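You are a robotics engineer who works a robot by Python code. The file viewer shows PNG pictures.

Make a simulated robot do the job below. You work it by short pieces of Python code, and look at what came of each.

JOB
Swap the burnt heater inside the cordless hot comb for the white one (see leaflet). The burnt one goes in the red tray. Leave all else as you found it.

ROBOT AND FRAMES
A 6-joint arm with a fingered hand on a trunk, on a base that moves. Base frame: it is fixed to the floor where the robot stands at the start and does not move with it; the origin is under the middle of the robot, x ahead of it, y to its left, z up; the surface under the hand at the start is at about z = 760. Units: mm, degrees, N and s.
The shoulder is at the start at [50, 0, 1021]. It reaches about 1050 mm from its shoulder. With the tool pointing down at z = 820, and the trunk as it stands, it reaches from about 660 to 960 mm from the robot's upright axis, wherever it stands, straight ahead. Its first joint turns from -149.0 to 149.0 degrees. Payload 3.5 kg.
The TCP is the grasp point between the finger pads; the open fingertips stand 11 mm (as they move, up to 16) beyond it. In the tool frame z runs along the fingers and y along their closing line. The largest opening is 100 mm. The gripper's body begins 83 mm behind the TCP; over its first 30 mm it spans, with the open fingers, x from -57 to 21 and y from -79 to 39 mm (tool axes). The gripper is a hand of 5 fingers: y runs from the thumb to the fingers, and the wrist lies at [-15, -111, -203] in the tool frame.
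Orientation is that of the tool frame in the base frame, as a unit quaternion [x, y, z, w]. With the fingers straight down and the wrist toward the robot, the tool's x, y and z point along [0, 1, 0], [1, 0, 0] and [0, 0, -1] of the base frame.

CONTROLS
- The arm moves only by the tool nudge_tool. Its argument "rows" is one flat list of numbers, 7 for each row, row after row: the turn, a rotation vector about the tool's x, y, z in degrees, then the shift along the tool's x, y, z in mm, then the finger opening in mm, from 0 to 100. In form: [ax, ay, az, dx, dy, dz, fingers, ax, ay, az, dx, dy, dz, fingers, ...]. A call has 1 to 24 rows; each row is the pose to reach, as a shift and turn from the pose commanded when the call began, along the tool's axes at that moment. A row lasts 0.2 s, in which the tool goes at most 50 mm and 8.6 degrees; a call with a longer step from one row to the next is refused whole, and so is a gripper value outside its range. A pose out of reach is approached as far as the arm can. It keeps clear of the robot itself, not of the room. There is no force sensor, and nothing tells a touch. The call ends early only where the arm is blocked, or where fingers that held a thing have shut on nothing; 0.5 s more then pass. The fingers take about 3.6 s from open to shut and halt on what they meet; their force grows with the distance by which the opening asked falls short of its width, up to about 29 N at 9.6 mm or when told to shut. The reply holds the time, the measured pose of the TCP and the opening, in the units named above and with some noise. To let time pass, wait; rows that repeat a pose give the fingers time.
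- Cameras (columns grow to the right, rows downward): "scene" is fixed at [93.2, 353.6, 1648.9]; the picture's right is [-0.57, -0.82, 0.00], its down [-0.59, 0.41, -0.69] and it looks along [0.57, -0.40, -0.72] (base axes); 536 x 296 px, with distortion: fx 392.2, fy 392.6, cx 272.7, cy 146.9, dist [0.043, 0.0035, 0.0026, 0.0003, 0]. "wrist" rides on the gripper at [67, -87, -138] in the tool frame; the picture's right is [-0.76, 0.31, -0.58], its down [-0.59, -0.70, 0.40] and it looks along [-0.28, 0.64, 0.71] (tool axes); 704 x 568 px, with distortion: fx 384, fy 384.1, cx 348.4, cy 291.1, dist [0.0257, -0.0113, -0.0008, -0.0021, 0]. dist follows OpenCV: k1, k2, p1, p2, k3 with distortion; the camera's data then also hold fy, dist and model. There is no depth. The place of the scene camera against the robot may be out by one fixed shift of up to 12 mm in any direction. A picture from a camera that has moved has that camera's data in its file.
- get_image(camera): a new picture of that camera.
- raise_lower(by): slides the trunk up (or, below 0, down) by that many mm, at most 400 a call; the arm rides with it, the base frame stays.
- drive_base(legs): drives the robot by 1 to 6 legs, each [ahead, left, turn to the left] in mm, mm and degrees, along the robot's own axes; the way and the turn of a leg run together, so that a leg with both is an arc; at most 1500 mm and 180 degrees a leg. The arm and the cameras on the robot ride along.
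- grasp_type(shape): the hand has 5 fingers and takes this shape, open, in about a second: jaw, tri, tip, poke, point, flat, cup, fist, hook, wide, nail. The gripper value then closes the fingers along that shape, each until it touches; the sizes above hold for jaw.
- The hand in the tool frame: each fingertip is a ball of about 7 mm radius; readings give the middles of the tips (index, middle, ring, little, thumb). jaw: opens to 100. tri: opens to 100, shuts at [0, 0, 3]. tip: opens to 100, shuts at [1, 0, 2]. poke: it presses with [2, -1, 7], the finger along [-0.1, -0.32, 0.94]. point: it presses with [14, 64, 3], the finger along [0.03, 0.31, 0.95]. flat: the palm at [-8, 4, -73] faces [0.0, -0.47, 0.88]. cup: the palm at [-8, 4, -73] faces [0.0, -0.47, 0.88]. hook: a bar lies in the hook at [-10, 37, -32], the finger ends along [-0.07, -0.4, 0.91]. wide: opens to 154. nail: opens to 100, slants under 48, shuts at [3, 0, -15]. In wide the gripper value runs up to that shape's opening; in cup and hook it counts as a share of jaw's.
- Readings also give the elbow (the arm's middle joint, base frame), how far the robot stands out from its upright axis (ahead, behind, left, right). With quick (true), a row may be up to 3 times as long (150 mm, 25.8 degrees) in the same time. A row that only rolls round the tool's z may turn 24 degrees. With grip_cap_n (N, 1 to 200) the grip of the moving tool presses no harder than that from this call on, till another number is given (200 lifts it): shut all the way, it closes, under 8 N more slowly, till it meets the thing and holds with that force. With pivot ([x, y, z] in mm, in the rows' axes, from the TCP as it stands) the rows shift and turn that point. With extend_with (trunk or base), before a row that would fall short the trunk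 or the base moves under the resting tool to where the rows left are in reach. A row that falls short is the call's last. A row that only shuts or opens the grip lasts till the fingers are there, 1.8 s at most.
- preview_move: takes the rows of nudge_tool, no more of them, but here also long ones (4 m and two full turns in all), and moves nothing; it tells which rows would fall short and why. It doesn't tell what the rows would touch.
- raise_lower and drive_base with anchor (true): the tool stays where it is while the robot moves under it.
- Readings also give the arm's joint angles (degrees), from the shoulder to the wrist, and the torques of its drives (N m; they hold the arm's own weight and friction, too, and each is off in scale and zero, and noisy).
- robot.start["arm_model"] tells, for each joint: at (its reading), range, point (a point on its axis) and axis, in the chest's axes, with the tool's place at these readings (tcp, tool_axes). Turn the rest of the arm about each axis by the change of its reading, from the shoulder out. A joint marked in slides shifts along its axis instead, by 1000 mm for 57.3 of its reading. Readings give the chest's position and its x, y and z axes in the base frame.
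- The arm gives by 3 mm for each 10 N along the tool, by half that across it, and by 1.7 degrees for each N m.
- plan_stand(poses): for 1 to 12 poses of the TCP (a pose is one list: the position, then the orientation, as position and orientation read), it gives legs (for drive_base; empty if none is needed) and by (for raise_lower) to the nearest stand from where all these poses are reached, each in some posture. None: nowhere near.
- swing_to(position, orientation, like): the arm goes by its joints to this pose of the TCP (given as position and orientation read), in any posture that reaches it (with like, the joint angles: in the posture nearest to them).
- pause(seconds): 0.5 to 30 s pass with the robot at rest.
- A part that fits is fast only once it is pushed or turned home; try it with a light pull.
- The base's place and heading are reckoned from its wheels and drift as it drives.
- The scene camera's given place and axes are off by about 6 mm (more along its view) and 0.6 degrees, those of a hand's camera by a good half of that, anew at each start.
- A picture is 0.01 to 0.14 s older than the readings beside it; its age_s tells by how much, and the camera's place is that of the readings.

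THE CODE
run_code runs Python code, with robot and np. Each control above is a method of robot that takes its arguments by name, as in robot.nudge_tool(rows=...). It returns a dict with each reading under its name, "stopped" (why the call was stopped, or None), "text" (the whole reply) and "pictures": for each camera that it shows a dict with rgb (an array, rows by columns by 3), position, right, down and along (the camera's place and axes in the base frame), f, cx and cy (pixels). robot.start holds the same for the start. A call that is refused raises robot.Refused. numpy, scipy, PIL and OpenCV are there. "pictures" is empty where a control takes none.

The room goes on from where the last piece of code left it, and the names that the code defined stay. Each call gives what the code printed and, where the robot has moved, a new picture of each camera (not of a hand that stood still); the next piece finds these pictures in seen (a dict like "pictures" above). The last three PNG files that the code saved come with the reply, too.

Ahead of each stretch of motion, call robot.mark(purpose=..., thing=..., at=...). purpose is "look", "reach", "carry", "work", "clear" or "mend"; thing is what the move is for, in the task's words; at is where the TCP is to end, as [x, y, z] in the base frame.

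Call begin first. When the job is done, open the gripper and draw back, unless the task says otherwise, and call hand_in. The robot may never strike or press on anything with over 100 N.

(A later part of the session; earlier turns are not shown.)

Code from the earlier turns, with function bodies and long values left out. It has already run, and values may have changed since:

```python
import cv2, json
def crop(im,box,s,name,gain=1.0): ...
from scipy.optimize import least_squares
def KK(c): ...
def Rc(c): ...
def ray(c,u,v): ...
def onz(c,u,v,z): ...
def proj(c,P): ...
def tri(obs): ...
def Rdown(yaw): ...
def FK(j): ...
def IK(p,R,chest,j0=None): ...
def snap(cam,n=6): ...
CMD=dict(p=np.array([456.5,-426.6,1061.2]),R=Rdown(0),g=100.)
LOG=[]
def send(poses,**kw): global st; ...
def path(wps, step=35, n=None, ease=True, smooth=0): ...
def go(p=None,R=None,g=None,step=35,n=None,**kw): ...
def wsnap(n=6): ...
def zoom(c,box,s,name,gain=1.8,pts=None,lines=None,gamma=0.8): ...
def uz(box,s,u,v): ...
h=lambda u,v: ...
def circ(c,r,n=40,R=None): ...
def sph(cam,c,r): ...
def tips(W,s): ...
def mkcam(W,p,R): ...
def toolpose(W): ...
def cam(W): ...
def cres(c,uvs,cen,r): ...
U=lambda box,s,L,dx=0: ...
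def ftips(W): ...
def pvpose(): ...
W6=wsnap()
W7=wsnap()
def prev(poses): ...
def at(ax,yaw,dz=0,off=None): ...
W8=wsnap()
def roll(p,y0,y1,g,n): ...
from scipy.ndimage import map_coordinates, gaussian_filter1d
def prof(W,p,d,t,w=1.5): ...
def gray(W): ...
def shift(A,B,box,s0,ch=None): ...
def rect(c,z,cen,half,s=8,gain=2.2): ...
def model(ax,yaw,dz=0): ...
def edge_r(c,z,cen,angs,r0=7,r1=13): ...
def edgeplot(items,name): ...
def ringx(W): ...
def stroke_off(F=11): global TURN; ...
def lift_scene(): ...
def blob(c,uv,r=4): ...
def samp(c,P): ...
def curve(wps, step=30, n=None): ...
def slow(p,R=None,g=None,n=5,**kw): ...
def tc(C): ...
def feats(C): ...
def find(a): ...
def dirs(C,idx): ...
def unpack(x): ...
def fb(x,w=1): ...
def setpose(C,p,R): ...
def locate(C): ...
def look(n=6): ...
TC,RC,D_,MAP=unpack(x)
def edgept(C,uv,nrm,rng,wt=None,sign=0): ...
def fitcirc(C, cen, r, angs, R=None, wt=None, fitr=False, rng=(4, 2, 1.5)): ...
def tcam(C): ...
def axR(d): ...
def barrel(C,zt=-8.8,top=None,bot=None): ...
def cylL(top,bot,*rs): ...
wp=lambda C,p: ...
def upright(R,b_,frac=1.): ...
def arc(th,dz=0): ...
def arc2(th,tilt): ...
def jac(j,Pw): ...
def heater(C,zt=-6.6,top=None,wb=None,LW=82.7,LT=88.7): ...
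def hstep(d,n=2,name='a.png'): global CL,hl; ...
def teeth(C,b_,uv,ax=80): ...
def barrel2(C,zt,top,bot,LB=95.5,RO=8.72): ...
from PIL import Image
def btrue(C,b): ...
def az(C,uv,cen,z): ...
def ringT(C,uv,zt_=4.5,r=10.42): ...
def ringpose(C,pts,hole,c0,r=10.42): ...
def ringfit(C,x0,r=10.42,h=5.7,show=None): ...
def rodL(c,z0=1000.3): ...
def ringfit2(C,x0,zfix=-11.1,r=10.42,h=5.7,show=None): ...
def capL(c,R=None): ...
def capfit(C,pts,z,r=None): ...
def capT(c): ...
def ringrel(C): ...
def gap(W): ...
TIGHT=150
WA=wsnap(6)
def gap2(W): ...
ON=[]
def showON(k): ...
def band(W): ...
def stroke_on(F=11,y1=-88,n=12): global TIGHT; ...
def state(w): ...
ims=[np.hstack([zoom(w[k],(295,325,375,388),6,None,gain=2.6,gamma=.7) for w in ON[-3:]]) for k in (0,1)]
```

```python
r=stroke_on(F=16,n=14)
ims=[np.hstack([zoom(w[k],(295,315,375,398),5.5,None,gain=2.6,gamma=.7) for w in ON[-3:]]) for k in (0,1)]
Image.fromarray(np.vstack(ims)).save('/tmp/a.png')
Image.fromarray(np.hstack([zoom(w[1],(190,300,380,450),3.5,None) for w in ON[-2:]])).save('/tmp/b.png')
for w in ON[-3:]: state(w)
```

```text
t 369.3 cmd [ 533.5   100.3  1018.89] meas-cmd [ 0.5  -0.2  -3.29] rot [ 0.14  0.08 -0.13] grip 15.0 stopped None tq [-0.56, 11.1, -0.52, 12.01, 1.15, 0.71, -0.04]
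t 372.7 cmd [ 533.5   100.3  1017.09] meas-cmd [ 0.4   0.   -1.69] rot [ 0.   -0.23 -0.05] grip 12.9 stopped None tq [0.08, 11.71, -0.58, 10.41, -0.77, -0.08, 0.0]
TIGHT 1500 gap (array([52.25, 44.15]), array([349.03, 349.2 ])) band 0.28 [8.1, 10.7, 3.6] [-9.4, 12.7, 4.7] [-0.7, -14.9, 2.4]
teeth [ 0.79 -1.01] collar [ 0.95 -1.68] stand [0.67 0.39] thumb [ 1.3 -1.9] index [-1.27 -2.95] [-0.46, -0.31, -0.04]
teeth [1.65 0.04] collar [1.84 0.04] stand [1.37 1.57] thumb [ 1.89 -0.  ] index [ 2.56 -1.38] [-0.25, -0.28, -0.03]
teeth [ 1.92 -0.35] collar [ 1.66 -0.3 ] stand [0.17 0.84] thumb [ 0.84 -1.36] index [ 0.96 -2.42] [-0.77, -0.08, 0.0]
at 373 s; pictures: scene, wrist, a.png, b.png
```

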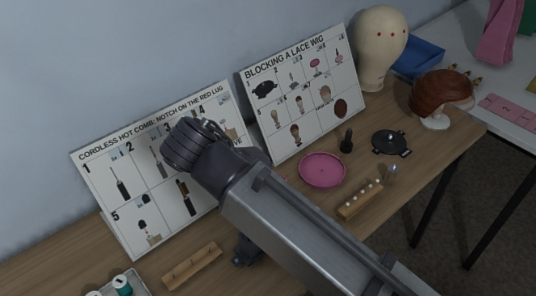

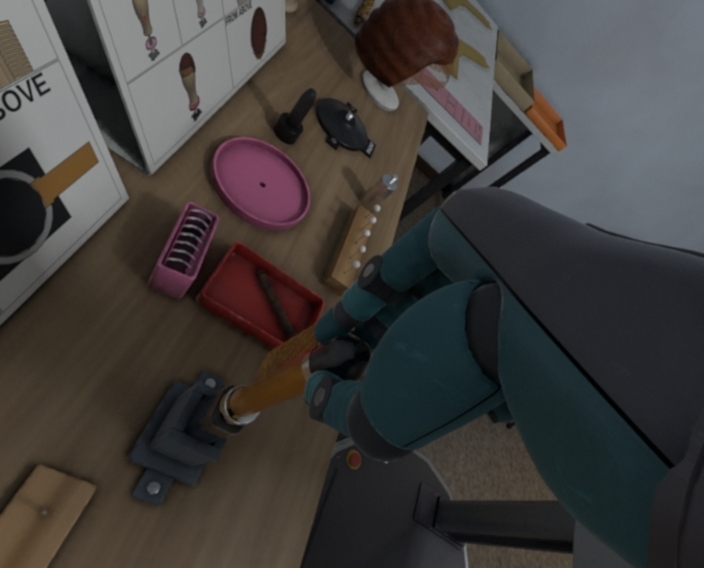

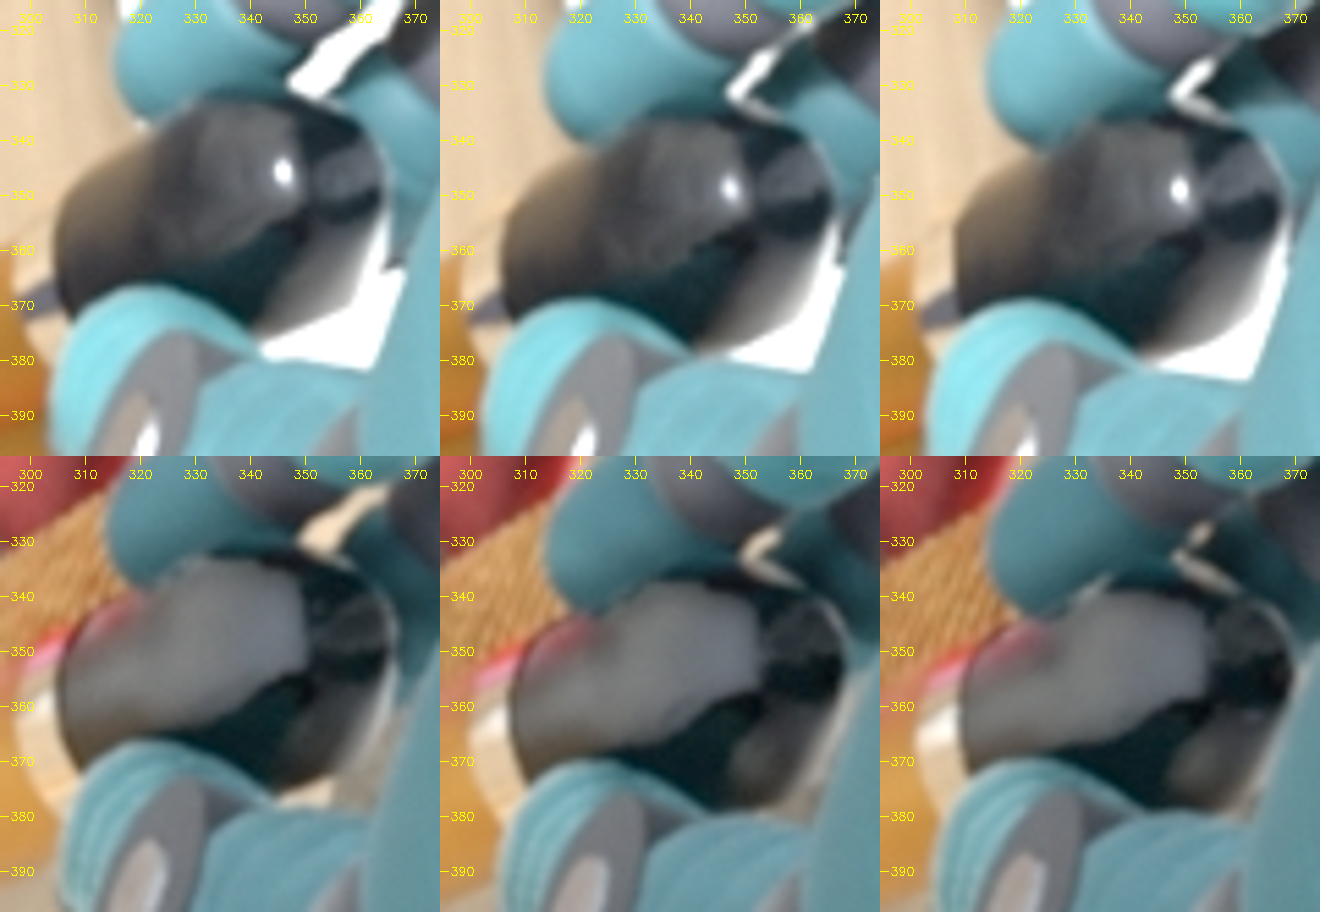

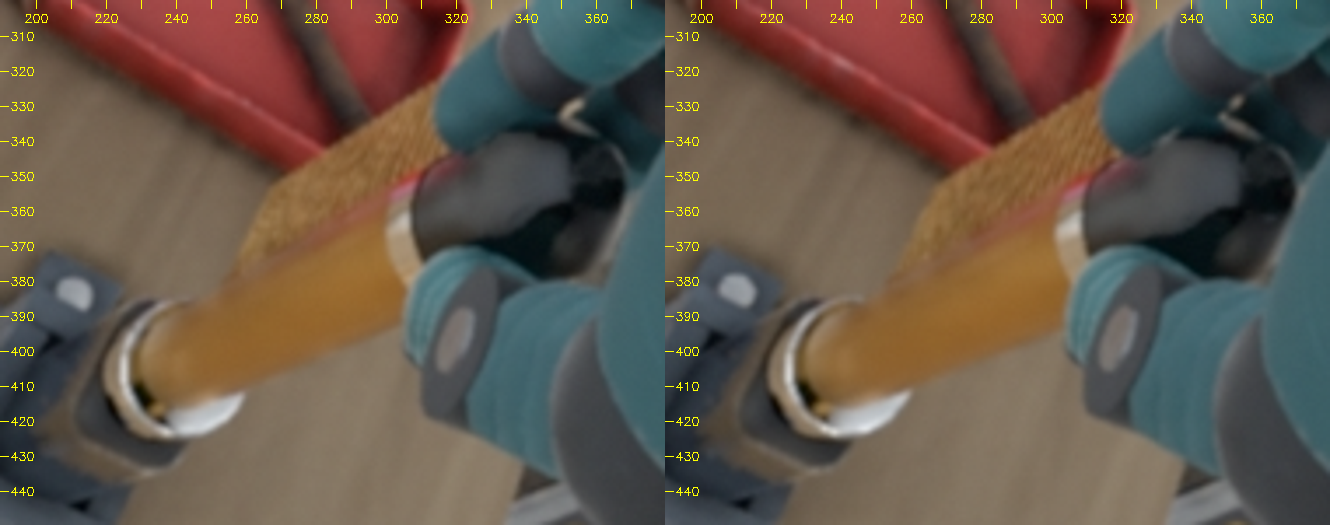

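```python
am=robot.start['arm_model'];print(am if len(str(am))<2500 else list(am))
TQ=[robot.pause(seconds=.5)['joint torques'] for i in range(4)];print(np.array(TQ))
print([ (round(r['t']),r['joint torques'][6]) for c,r in LOG if abs(np.degrees(np.arctan2(*c['R'].apply([0,1,0])[1::-1]))+88)<1])
```

```text
{'at': [44.62, 111.19, 0.0, 11.11, 25.17, -83.64, -41.22], 'range': [[-147.0, 147.0], [38.0, 138.0], [0.0, 0.0], [0.0, 19.0], [-164.0, 164.0], [-115.0, 115.0], [-172.0, 172.0]], 'point': [[50.7, 0.3, -129.7], [50.8, 0.3, 0.3], [289.8, -235.4, 130.3], [431.9, -375.5, 207.5], [431.9, -375.5, 207.5], [498.3, -441.0, 243.7], [537.3, -441.0, 191.7]], 'axis': [[-0.0008, -0.0003, -1.0], [-0.7025, -0.7117, 0.0008], [0.0, 0.0, 0.0], [0.6639, -0.6548, 0.3612], [0.6639, -0.6548, 0.3612], [-0.5266, -0.7523, -0.3959], [0.6012, -0.0003, -0.7991]], 'slides': [False, False, False, True, False, False, False], 'tcp': [609.3, -426.1, 40.6], 'tool_axes': [[0.0, 1.0, -0.0004], [1.0, 0.0, -0.0008], [-0.0008, -0.0004, -1.0]]}
[[ 1.1  11.79  0.36 10.27 -0.93 -0.06  0.02]
 [-0.4  12.26 -0.54 11.   -0.96 -0.15  0.02]
 [-0.05 11.78  0.13 10.48 -0.98 -0.08  0.11]
 [-0.54 11.71 -0.42 10.52 -0.89 -0.21  0.  ]]
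[(20, 0.08), (21, 0.08), (31, -0.13), (44, 0.06), (53, 0.06), (63, 0.01), (73, 0.01), (83, 0.03), (92, 0.05), (102, 0.0), (111, 0.01), (121, 0.04), (287, -0.04), (296, -0.06), (304, -0.07), (313, -0.04), (321, 0.05), (330, 0.0), (338, -0.05), (347, -0.01), (355, -0.04), (364, -0.03), (373, 0.0)]
at 375 s; pictures: scene, wrist
```

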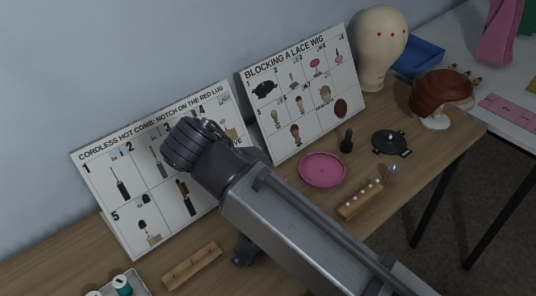

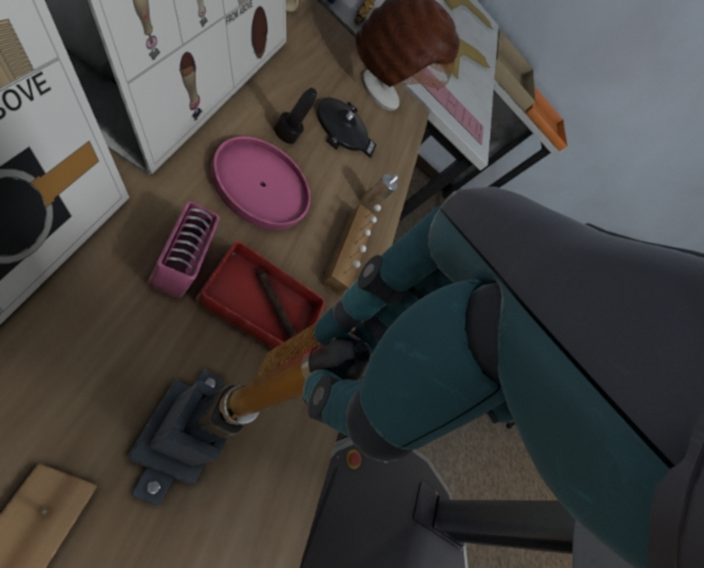

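```python
r=stroke_on(F=16,y1=17,n=5)
ims=[zoom(w,(295,325,378,388),8,None,gain=2.6,gamma=.7) for w in (ON[-2][0],ON[-1][0],ON[-1][1],W8)]
Image.fromarray(np.vstack([np.hstack(ims[:2]),np.hstack(ims[2:])])).save('/tmp/a.png')
state(ON[-1])
```

```text
t 380.3 cmd [ 533.5   100.3  1018.71] meas-cmd [ 0.5  -0.5  -2.91] rot [ 0.11 -0.03 -0.02] grip 9.9 stopped None tq [0.81, 11.6, -0.59, 11.77, 0.92, 0.48, 0.02]
t 381.9 cmd [ 533.5   100.3  1016.91] meas-cmd [ 0.2  -0.1  -1.61] rot [-0.14 -0.18 -0.07] grip 8.1 stopped None tq [-0.59, 8.91, -0.17, 11.68, 0.24, 0.74, -0.02]
TIGHT 1650 gap (array([51.95, 44.2 ]), array([347.55, 349.63])) band 0.0 [9.2, 11.2, 2.9] [-8.8, 11.3, 3.7] [0.8, -15.2, 2.9]
teeth [-5.6  10.64] collar [ 1.06 -0.01] stand [13.01  6.56] thumb [-1.69  1.05] index [-0.83  0.5 ] [0.24, 0.74, -0.02]
at 382 s; pictures: scene, wrist, a.png
```

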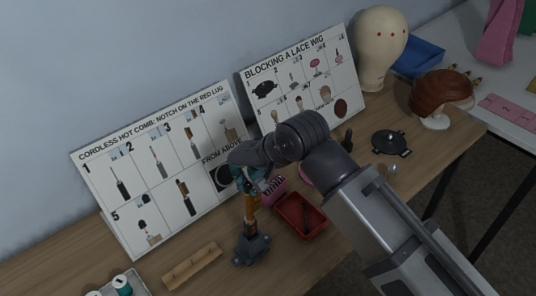

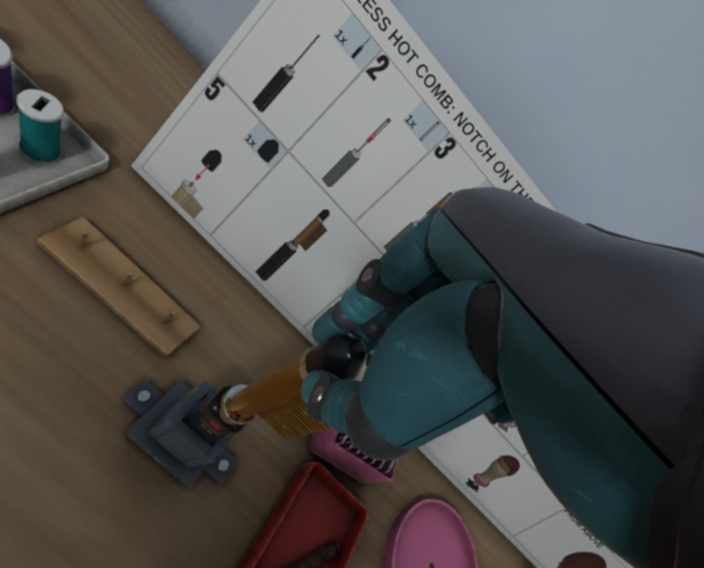

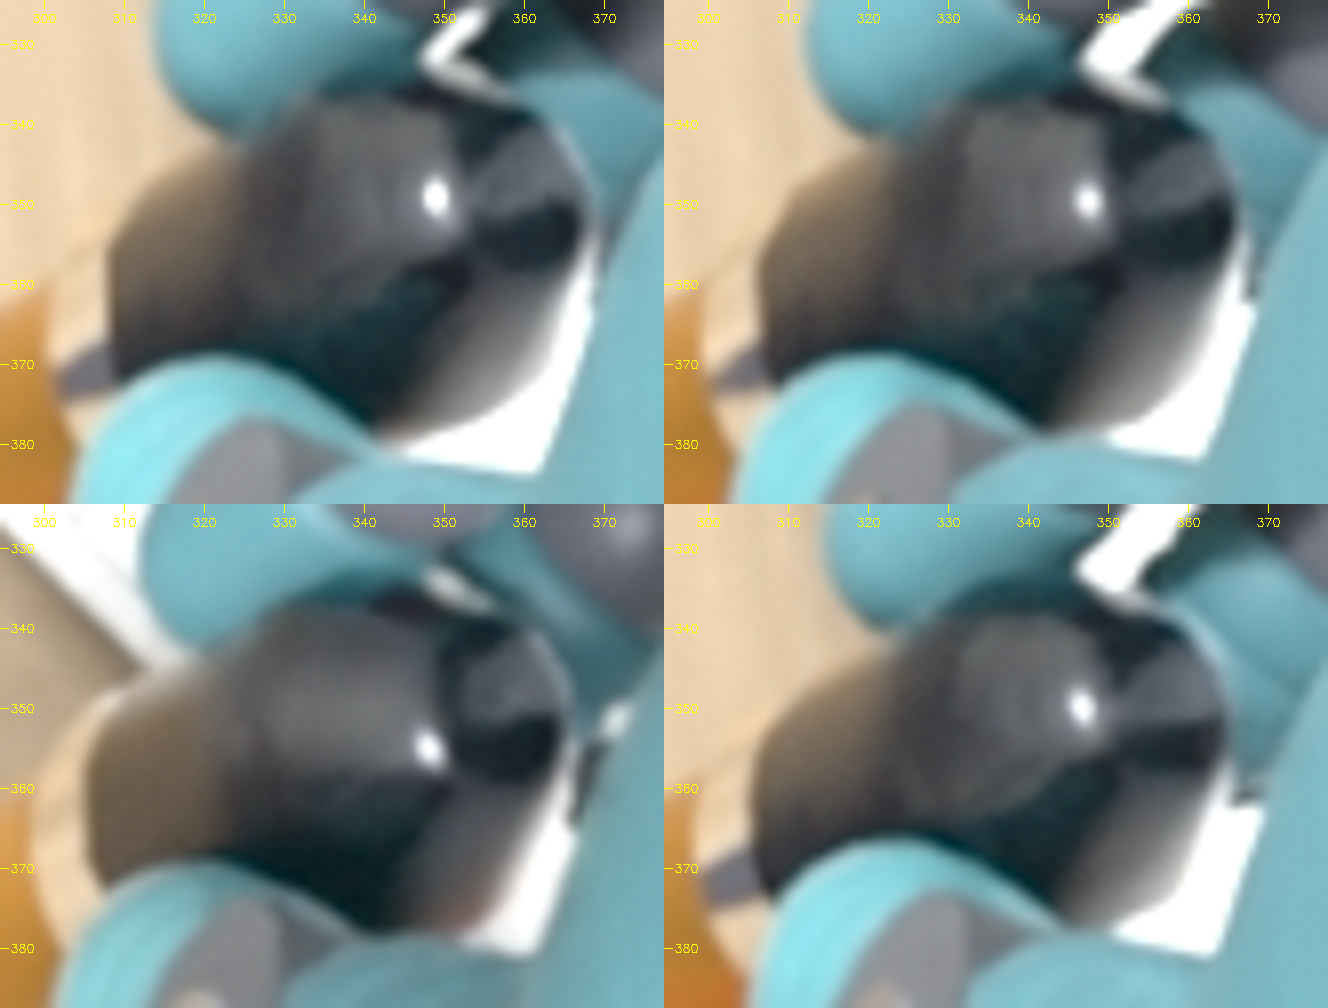

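```python
def phase(W,z=10.,c0=(0,-1),A=np.arange(-40,42,2.),N=12):
    T=tcam(W);c=np.array([*c0,z]);a0=np.arctan2(TC[1]-c[1],TC[0]-c[0]);AA=a0+np.radians(A+40)
    E=np.c_[np.cos(AA),np.sin(AA),0*AA]
    for rg in(4,2,1.5):
        uv=proj(T,c+10*E);Tn=proj(T,c+10*E+.01*np.c_[-E[:,1],E[:,0],0*AA])-uv;n=np.c_[Tn[:,1],-Tn[:,0]];n/=np.linalg.norm(n,axis=1)[:,None];n*=np.sign(((uv-proj(T,c))*n).sum(1))[:,None]
        Qp=[]
        for u_,n_ in zip(uv,n):
            t=np.arange(-rg-2,rg+2.01,.02);X=u_+t[:,None]*n_;P=map_coordinates(T['sm'].sum(2),[X[:,1],X[:,0]],order=3);g=np.gradient(gaussian_filter1d(P,20))*(abs(t)<=rg);Qp.append(u_+t[g.argmax()]*n_)
        Q=np.array([onz(T,*q,z)[:2] for q in Qp])
        s=least_squares(lambda x:np.linalg.norm(Q-x,axis=1)-10,c[:2],loss='cauchy',f_scale=.3);c[:2]=s.x
    th=np.arctan2(*(Q-c[:2]).T[::-1]);res=np.linalg.norm(Q-c[:2],axis=1)-10
    M=np.c_[np.cos(N*th),np.sin(N*th),np.cos(th),np.sin(th),th*0+1];k=least_squares(lambda k:M@k-res,np.zeros(5),loss='cauchy',f_scale=.06)
    return round(np.degrees(np.arctan2(k.x[1],k.x[0]))/N%(360/N),1),round(np.hypot(*k.x[:2]),3),round(np.median(abs(k.fun)),3),np.degrees(th),res,np.array(Qp)
A_=np.arange(-22,48,1.5)
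img=np.full((900,900,3),255,np.uint8)
for i,(nm,w) in enumerate([('1350',ON[-3][0]),('1500-88',ON[-3][1]),('1500',ON[-2][0]),('1650-88',ON[-2][1]),('1650',ON[-1][0]),('1695',ON[-1][1]),('W8',W8),('W7',W7),('W6',W6)]):
    o=phase(w,A=A_);print(nm,o[:3],o[5][0],o[5][-1])
    cv2.polylines(img,[np.c_[(o[3]+45)*10,50+i*100-o[4]*150].astype(np.int32)],False,(0,0,0));cv2.putText(img,nm,(0,50+i*100),0,.5,(255,0,0))
Image.fromarray(img).save('/tmp/a.png')
```

```text
1350 (np.float64(28.3), np.float64(0.097), np.float64(0.037)) [305.39 366.13] [314.12 345.32]
1500-88 (np.float64(10.7), np.float64(0.075), np.float64(0.031)) [306.78 364.08] [315.78 344.13]
1500 (np.float64(20.0), np.float64(0.117), np.float64(0.029)) [307.89 365.43] [316.63 345.31]
1650-88 (np.float64(21.4), np.float64(0.031), np.float64(0.03)) [308.47 364.75] [317.33 344.65]
1650 (np.float64(16.4), np.float64(0.12), np.float64(0.038)) [306.42 365.83] [315.08 345.55]
1695 (np.float64(13.8), np.float64(0.04), np.float64(0.033)) [305.25 366.83] [314.56 347.8 ]
W8 (np.float64(1.0), np.float64(0.079), np.float64(0.033)) [305.25 367.22] [314.1  346.87]
W7 (np.float64(6.1), np.float64(0.1), np.float64(0.049)) [305.84 366.96] [314.67 347.42]
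W6 (np.float64(5.9), np.float64(0.07), np.float64(0.044)) [304.49 365.05] [313.16 345.58]
at 382 s; pictures: a.png
```

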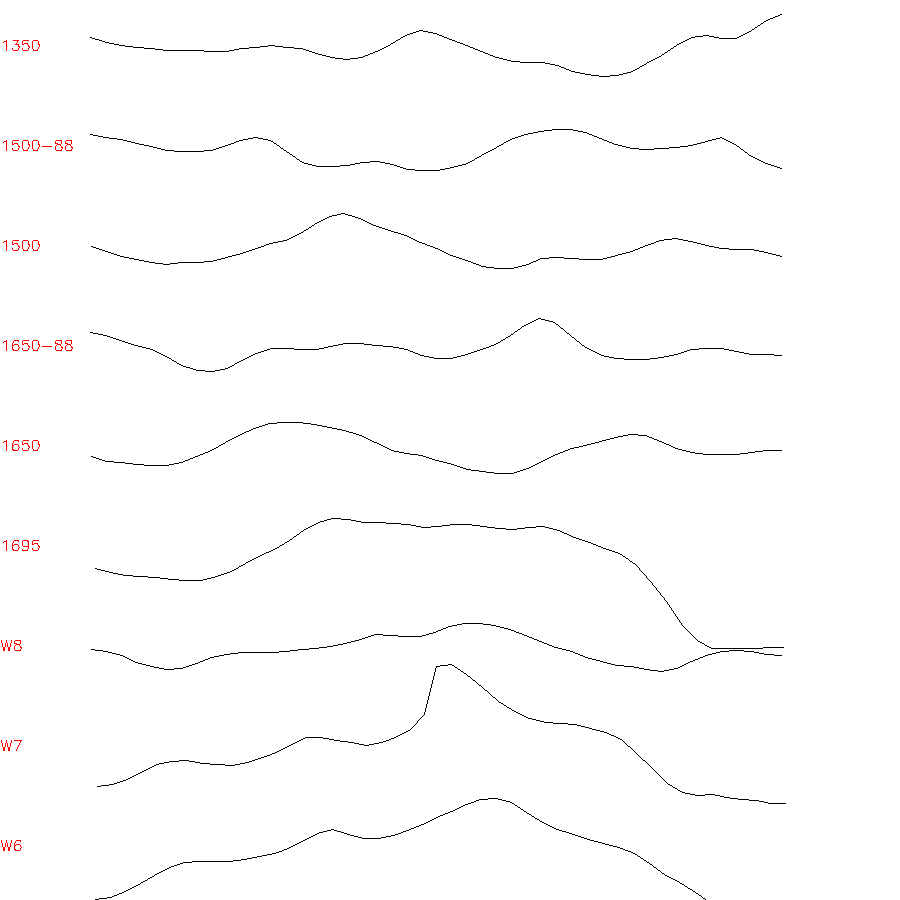

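```python
p=CMD['p']+[0,0,.3];SEQ=[]
y0=17
for y1,n in((-25,4),(-37,2),(-49,2)):
    send(roll(p,y0,y1,0,n));SEQ.append(wsnap(10));y0=y1
TIGHT+=66
ims=[zoom(w,(295,325,378,388),8,None,gain=2.6,gamma=.7) for w in [ON[-1][1]]+SEQ]
Image.fromarray(np.vstack([np.hstack(ims[:2]),np.hstack(ims[2:])])).save('/tmp/a.png')
img=np.full((400,900,3),255,np.uint8)
for i,w in enumerate(SEQ):
    o=phase(w,A=A_);print(o[:3],o[5][0],o[5][-1])
    cv2.polylines(img,[np.c_[(o[3]+45)*10,50+i*100-o[4]*150].astype(np.int32)],False,(0,0,0))
Image.fromarray(img).save('/tmp/b.png')
```

```text
t 383.2 cmd [ 533.5   100.3  1017.21] meas-cmd [ 0.6  -0.2  -1.81] rot [ 0.16 -0.04  0.09] grip 8.0 stopped None tq [-0.91, 10.01, -0.15, 12.75, -0.47, 0.67, -0.1]
t 384.1 cmd [ 533.5   100.3  1017.21] meas-cmd [ 0.8   0.2  -2.11] rot [-0.05  0.1  -0.02] grip 10.2 stopped None tq [-1.01, 8.85, -0.24, 11.7, -0.27, 0.53, 0.03]
t 385.1 cmd [ 533.5   100.3  1017.21] meas-cmd [ 0.3   0.6  -1.31] rot [-0.13 -0.29 -0.14] grip 8.9 stopped None tq [-0.88, 10.2, 0.45, 11.17, -0.63, 0.44, -0.02]
(np.float64(19.5), np.float64(0.138), np.float64(0.014)) [305.13 366.38] [314.56 347.36]
(np.float64(26.3), np.float64(0.13), np.float64(0.089)) [306.74 365.32] [316.13 346.42]
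(np.float64(28.0), np.float64(0.034), np.float64(0.044)) [306.14 363.86] [314.95 343.32]
at 385 s; pictures: scene, wrist, a.png, b.png
```

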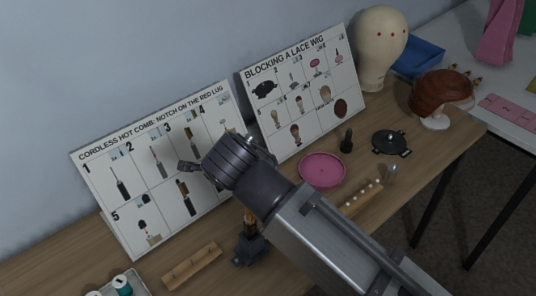

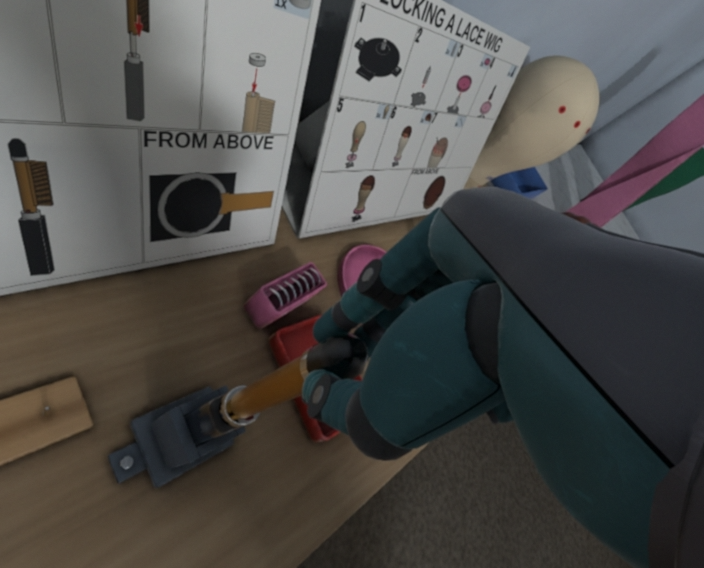

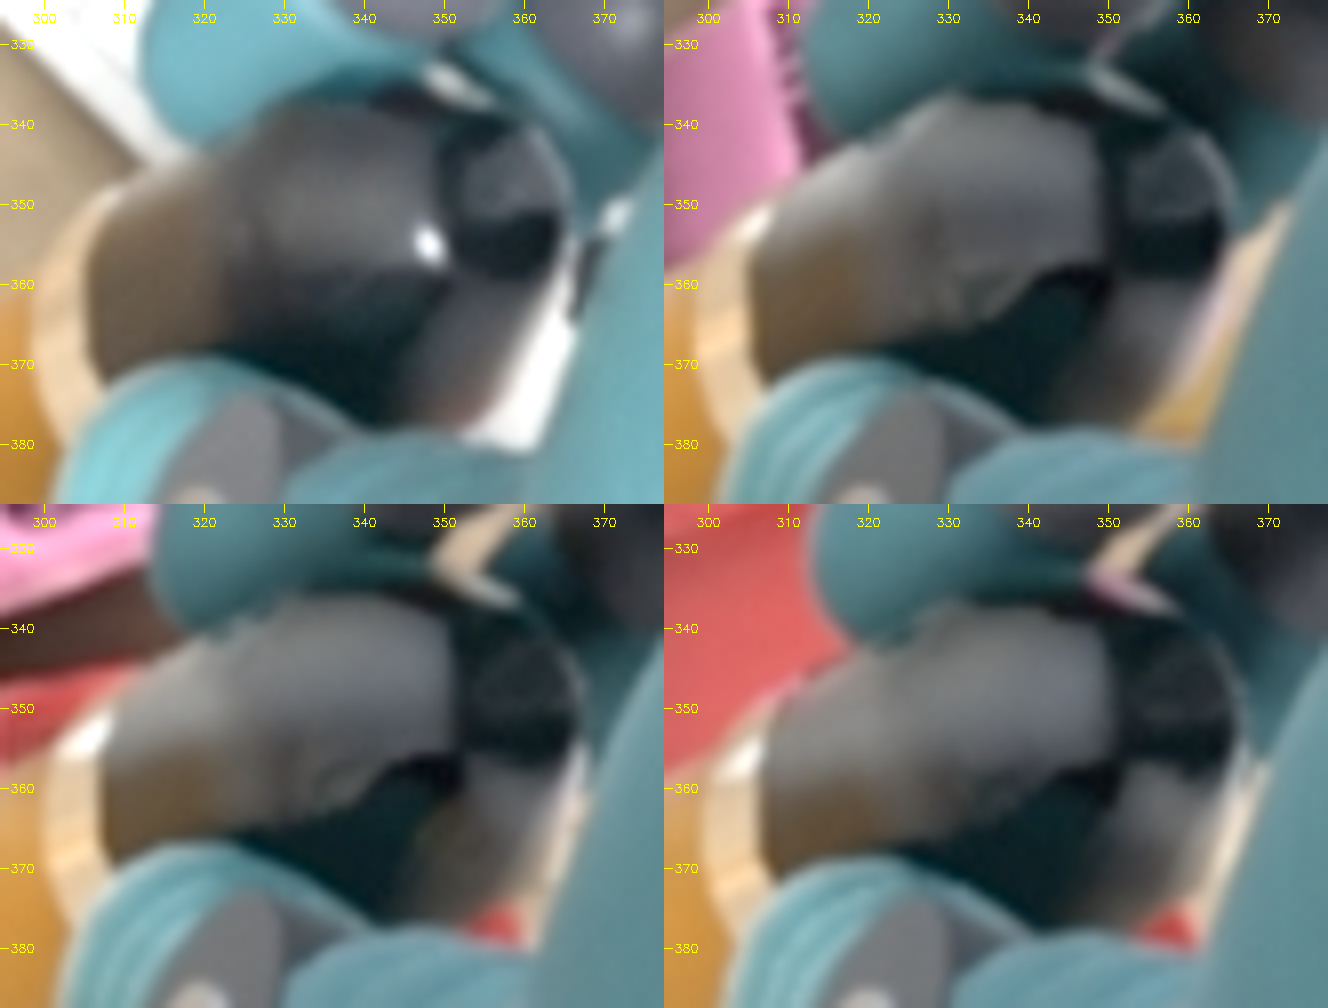

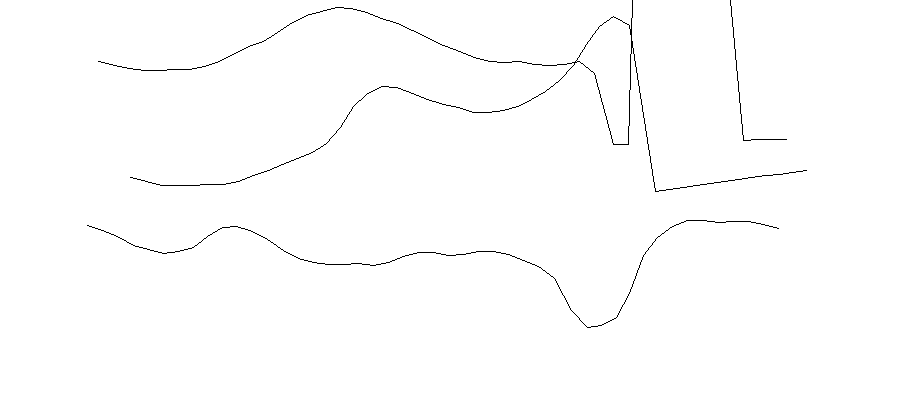

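```python
for y1,n in((-73,3),(-88,2)):
    send(roll(p,y0,y1,0,n));SEQ.append(wsnap(10));y0=y1
TIGHT+=39
ims=[zoom(w,(295,325,378,388),8,None,gain=2.6,gamma=.7) for w in SEQ[-4:]]
Image.fromarray(np.vstack([np.hstack(ims[:2]),np.hstack(ims[2:])])).save('/tmp/a.png')
for i,w in enumerate(SEQ):
    o=phase(w,A=np.arange(-22,25,1.5));print(o[:3],w['st']['fingertips'])
```

```text
t 386.0 cmd [ 533.5   100.3  1017.21] meas-cmd [ 0.2   0.2  -1.31] rot [-0.21 -0.15 -0.32] grip 9.5 stopped None tq [0.18, 11.85, -0.37, 10.51, -1.02, -0.04, -0.01]
t 386.8 cmd [ 533.5   100.3  1017.21] meas-cmd [-0.3   1.1  -2.01] rot [-0.11 -0.   -0.05] grip 9.5 stopped None tq [0.29, 11.45, -0.85, 10.73, -0.76, -0.02, -0.04]
(np.float64(18.9), np.float64(0.138), np.float64(0.009)) [[9.2, 11.2, 2.9], [-8.8, 11.3, 3.7], [-23.4, -18.5, -54.6], [-32.1, -17.5, -63.0], [0.8, -15.2, 2.9]]
(np.float64(15.6), np.float64(0.191), np.float64(0.022)) [[9.3, 11.9, 3.9], [-8.5, 11.4, 3.9], [-23.4, -18.5, -54.6], [-32.1, -17.5, -63.0], [0.8, -15.2, 2.9]]
(np.float64(5.4), np.float64(0.061), np.float64(0.026)) [[8.0, 11.7, 3.2], [-8.5, 11.4, 3.9], [-23.4, -18.5, -54.6], [-32.1, -17.5, -63.0], [0.8, -15.2, 2.9]]
(np.float64(19.6), np.float64(0.034), np.float64(0.02)) [[8.0, 11.7, 3.2], [-10.0, 10.6, 4.1], [-23.4, -18.5, -54.6], [-32.1, -17.5, -63.0], [-0.2, -15.1, 3.3]]
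(np.float64(16.0), np.float64(0.073), np.float64(0.025)) [[8.0, 11.7, 3.2], [-10.0, 10.6, 4.1], [-23.4, -18.5, -54.6], [-32.1, -17.5, -63.0], [-0.2, -15.1, 3.3]]
at 387 s; pictures: scene, wrist, a.png
```

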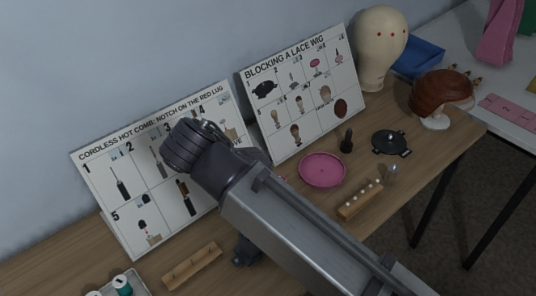

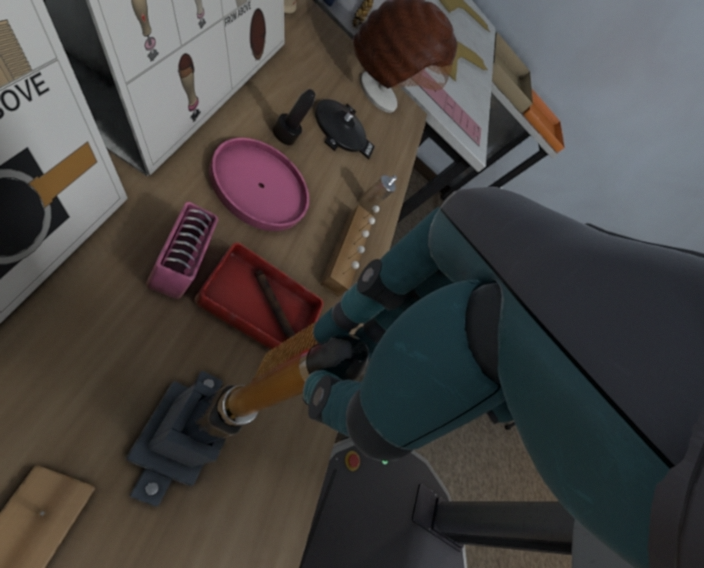

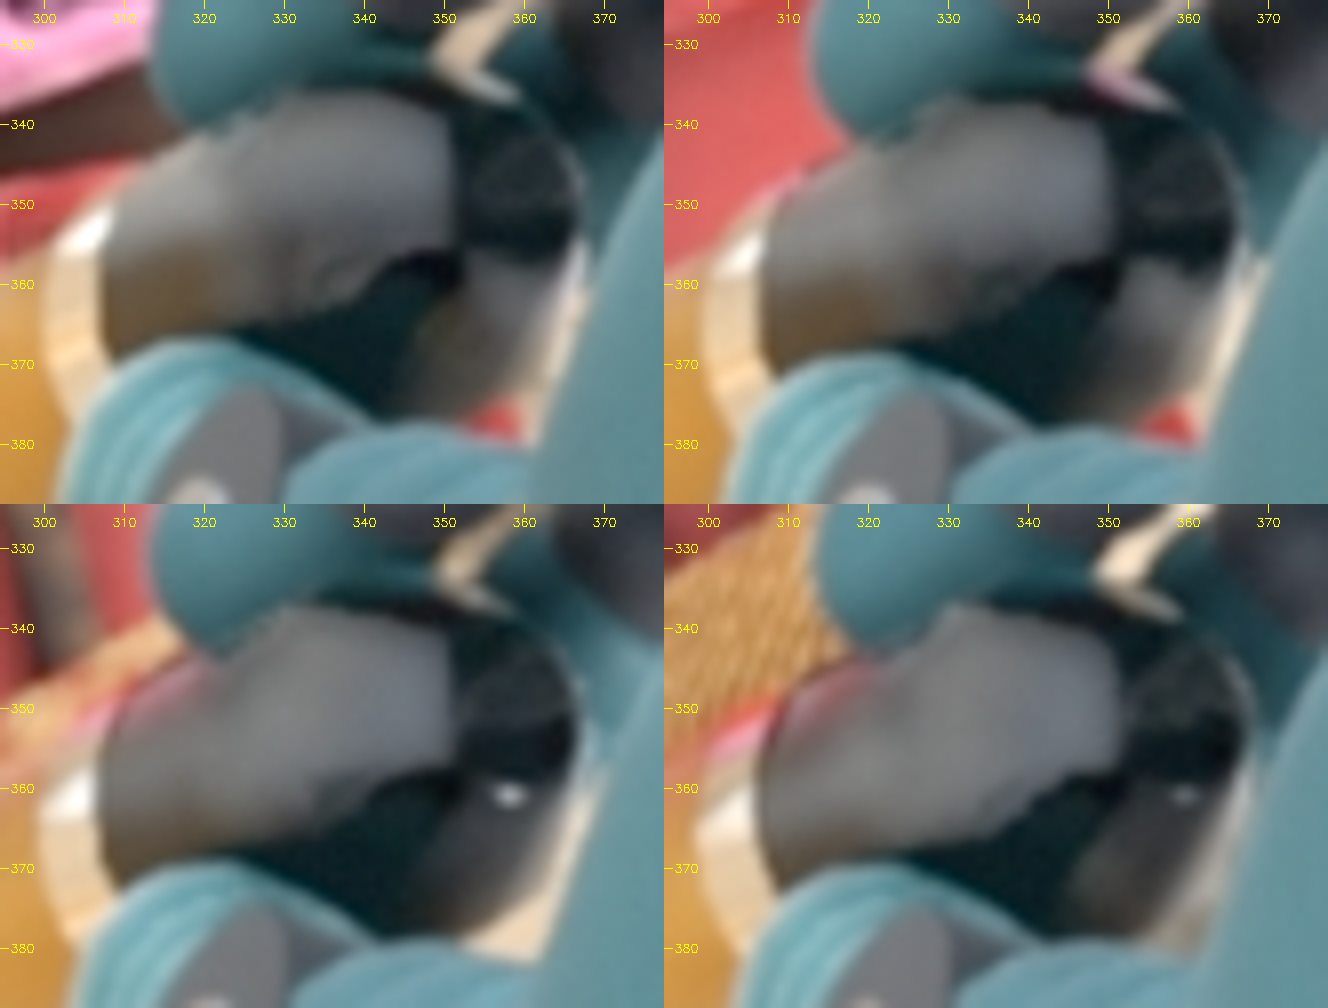

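```python
r=stroke_on(F=16,y1=-76,n=13)
for w in ON: print(phase(w[0],A=A_)[:3])
ims=[zoom(w,(295,315,378,398),7,None,gain=2.6,gamma=.7) for w in (ON[-2][0],ON[-1][0],SEQ[-2],ON[-1][1])]
Image.fromarray(np.vstack([np.hstack(ims[:2]),np.hstack(ims[2:])])).save('/tmp/a.png')
state(ON[-1])
```

```text
t 392.5 cmd [ 533.5   100.3  1018.71] meas-cmd [-0.7  -0.6  -3.01] rot [-0.06  0.25 -0.24] grip 13.0 stopped None tq [-0.39, 11.3, -0.58, 11.94, 1.06, 0.57, 0.02]
t 395.6 cmd [ 533.5   100.3  1016.91] meas-cmd [ 0.5   0.7  -1.51] rot [ 0.01 -0.11  0.14] grip 12.5 stopped None tq [0.52, 9.71, -0.44, 7.93, -0.43, -0.57, -0.02]
TIGHT 1800 gap (array([50.65, 43.8 ]), array([346.26, 351.18])) band 0.13 [10.2, 9.4, 3.5] [-9.8, 13.2, 4.6] [-1.7, -13.5, 1.6]
(np.float64(24.5), np.float64(0.012), np.float64(0.035))
(np.float64(10.1), np.float64(0.036), np.float64(0.025))
(np.float64(24.9), np.float64(0.012), np.float64(0.035))
(np.float64(15.1), np.float64(0.021), np.float64(0.017))
(np.float64(28.8), np.float64(0.037), np.float64(0.02))
(np.float64(28.6), np.float64(0.069), np.float64(0.021))
(np.float64(16.9), np.float64(0.047), np.float64(0.027))
(np.float64(1.9), np.float64(0.059), np.float64(0.018))
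(np.float64(28.3), np.float64(0.097), np.float64(0.037))
(np.float64(20.0), np.float64(0.117), np.float64(0.029))
(np.float64(16.4), np.float64(0.12), np.float64(0.038))
(np.float64(20.3), np.float64(0.121), np.float64(0.018))
teeth [8.42 8.66] collar [ 3.26 -0.82] stand [-8.7  -4.89] thumb [ 6.   -1.05] index [-1.29 -0.41] [-0.43, -0.57, -0.02]
at 396 s; pictures: scene, wrist, a.png
```

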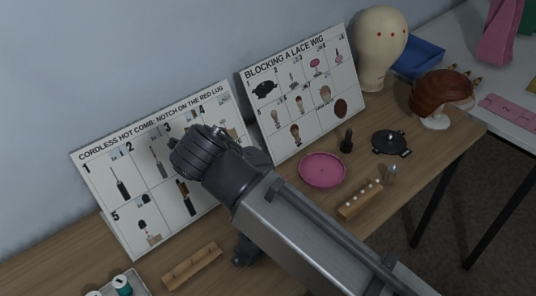

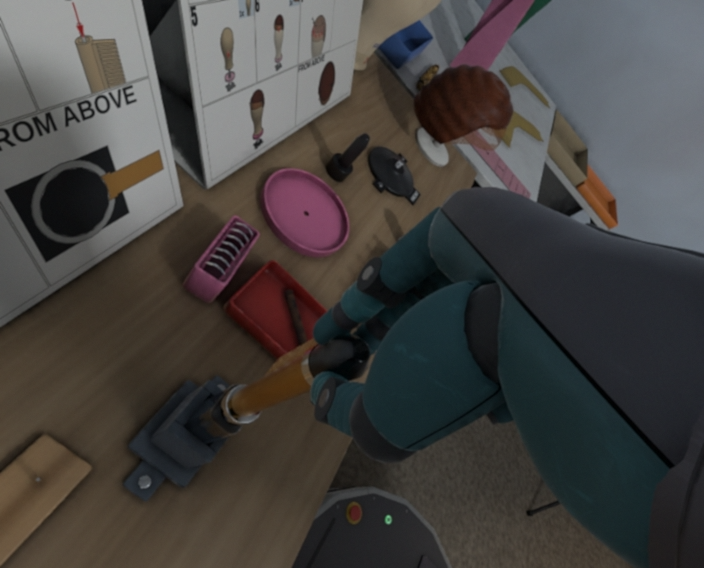

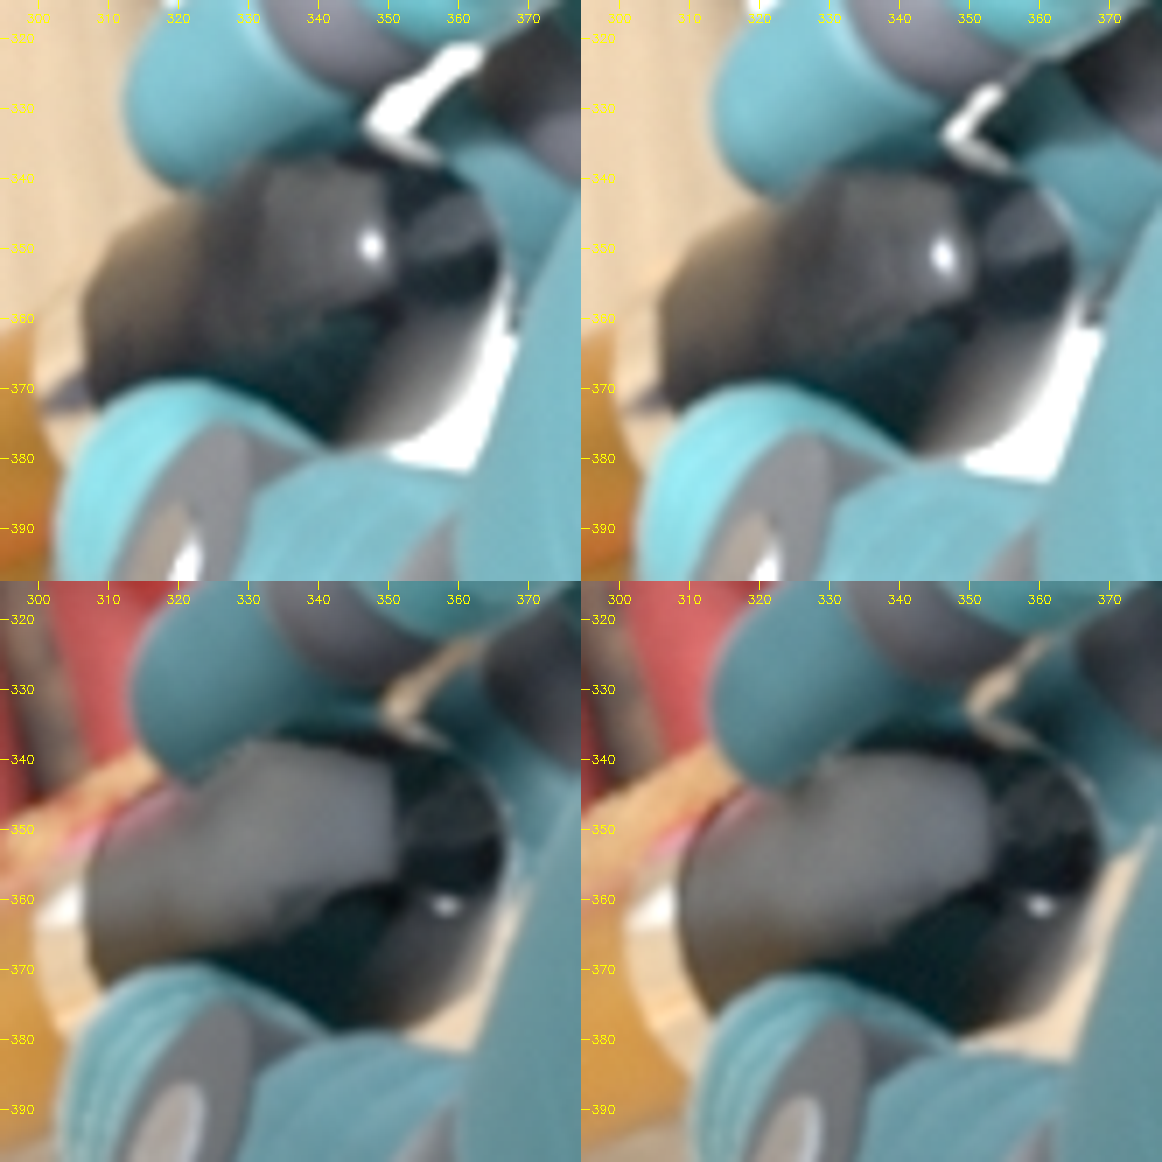

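```python
r=stroke_on(F=18,y1=17,n=6)
print(phase(ON[-1][0],A=A_)[:3],phase(ON[-1][1],A=np.arange(-22,25,1.5))[:3],phase(ON[-3][1],A=np.arange(-22,25,1.5))[:3])
ims=[zoom(w,(295,315,378,398),7,None,gain=2.6,gamma=.7) for w in (ON[-2][0],ON[-1][0],ON[-3][1],ON[-1][1])]
Image.fromarray(np.vstack([np.hstack(ims[:2]),np.hstack(ims[2:])])).save('/tmp/a.png')
state(ON[-1]);print(ON[-1][0]['st']['fingertips'])
Image.fromarray(np.hstack([zoom(w,(170,300,380,460),3.3,None) for w in (ON[-3][1],ON[-1][1])])).save('/tmp/b.png')
```

```text
t 401.1 cmd [ 533.5   100.3  1018.71] meas-cmd [ 0.7   0.4  -2.41] rot [-0.08  0.14  0.09] grip 11.9 stopped None tq [-0.16, 11.76, -0.34, 12.58, 1.16, 0.63, 0.05]
t 402.8 cmd [ 533.5   100.3  1016.91] meas-cmd [-0.2   0.9   0.39] rot [ 0.34 -0.11 -0.01] grip 8.5 stopped None tq [1.08, 9.19, 0.01, 13.12, -0.38, 1.23, 0.03]
TIGHT 1938 gap (array([50.75, 44.25]), array([347.47, 350.39])) band 0.04 [8.6, 10.6, 3.0] [-8.7, 12.6, 4.2] [-4.3, -14.6, 2.1]
(np.float64(22.1), np.float64(0.11), np.float64(0.027)) (np.float64(2.3), np.float64(0.163), np.float64(0.015)) (np.float64(18.2), np.float64(0.085), np.float64(0.028))
teeth [-32.27 -18.61] collar [3.46 0.86] stand [10.67  3.24] thumb [-3.33 10.89] index [-2.52 -0.03] [-0.38, 1.23, 0.03]
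[[8.1, 12.1, 3.9], [-9.2, 12.6, 3.8], [-23.2, -18.8, -46.6], [-31.2, -17.9, -56.8], [0.1, -15.0, 4.3]]
at 403 s; pictures: scene, wrist, a.png, b.png
```

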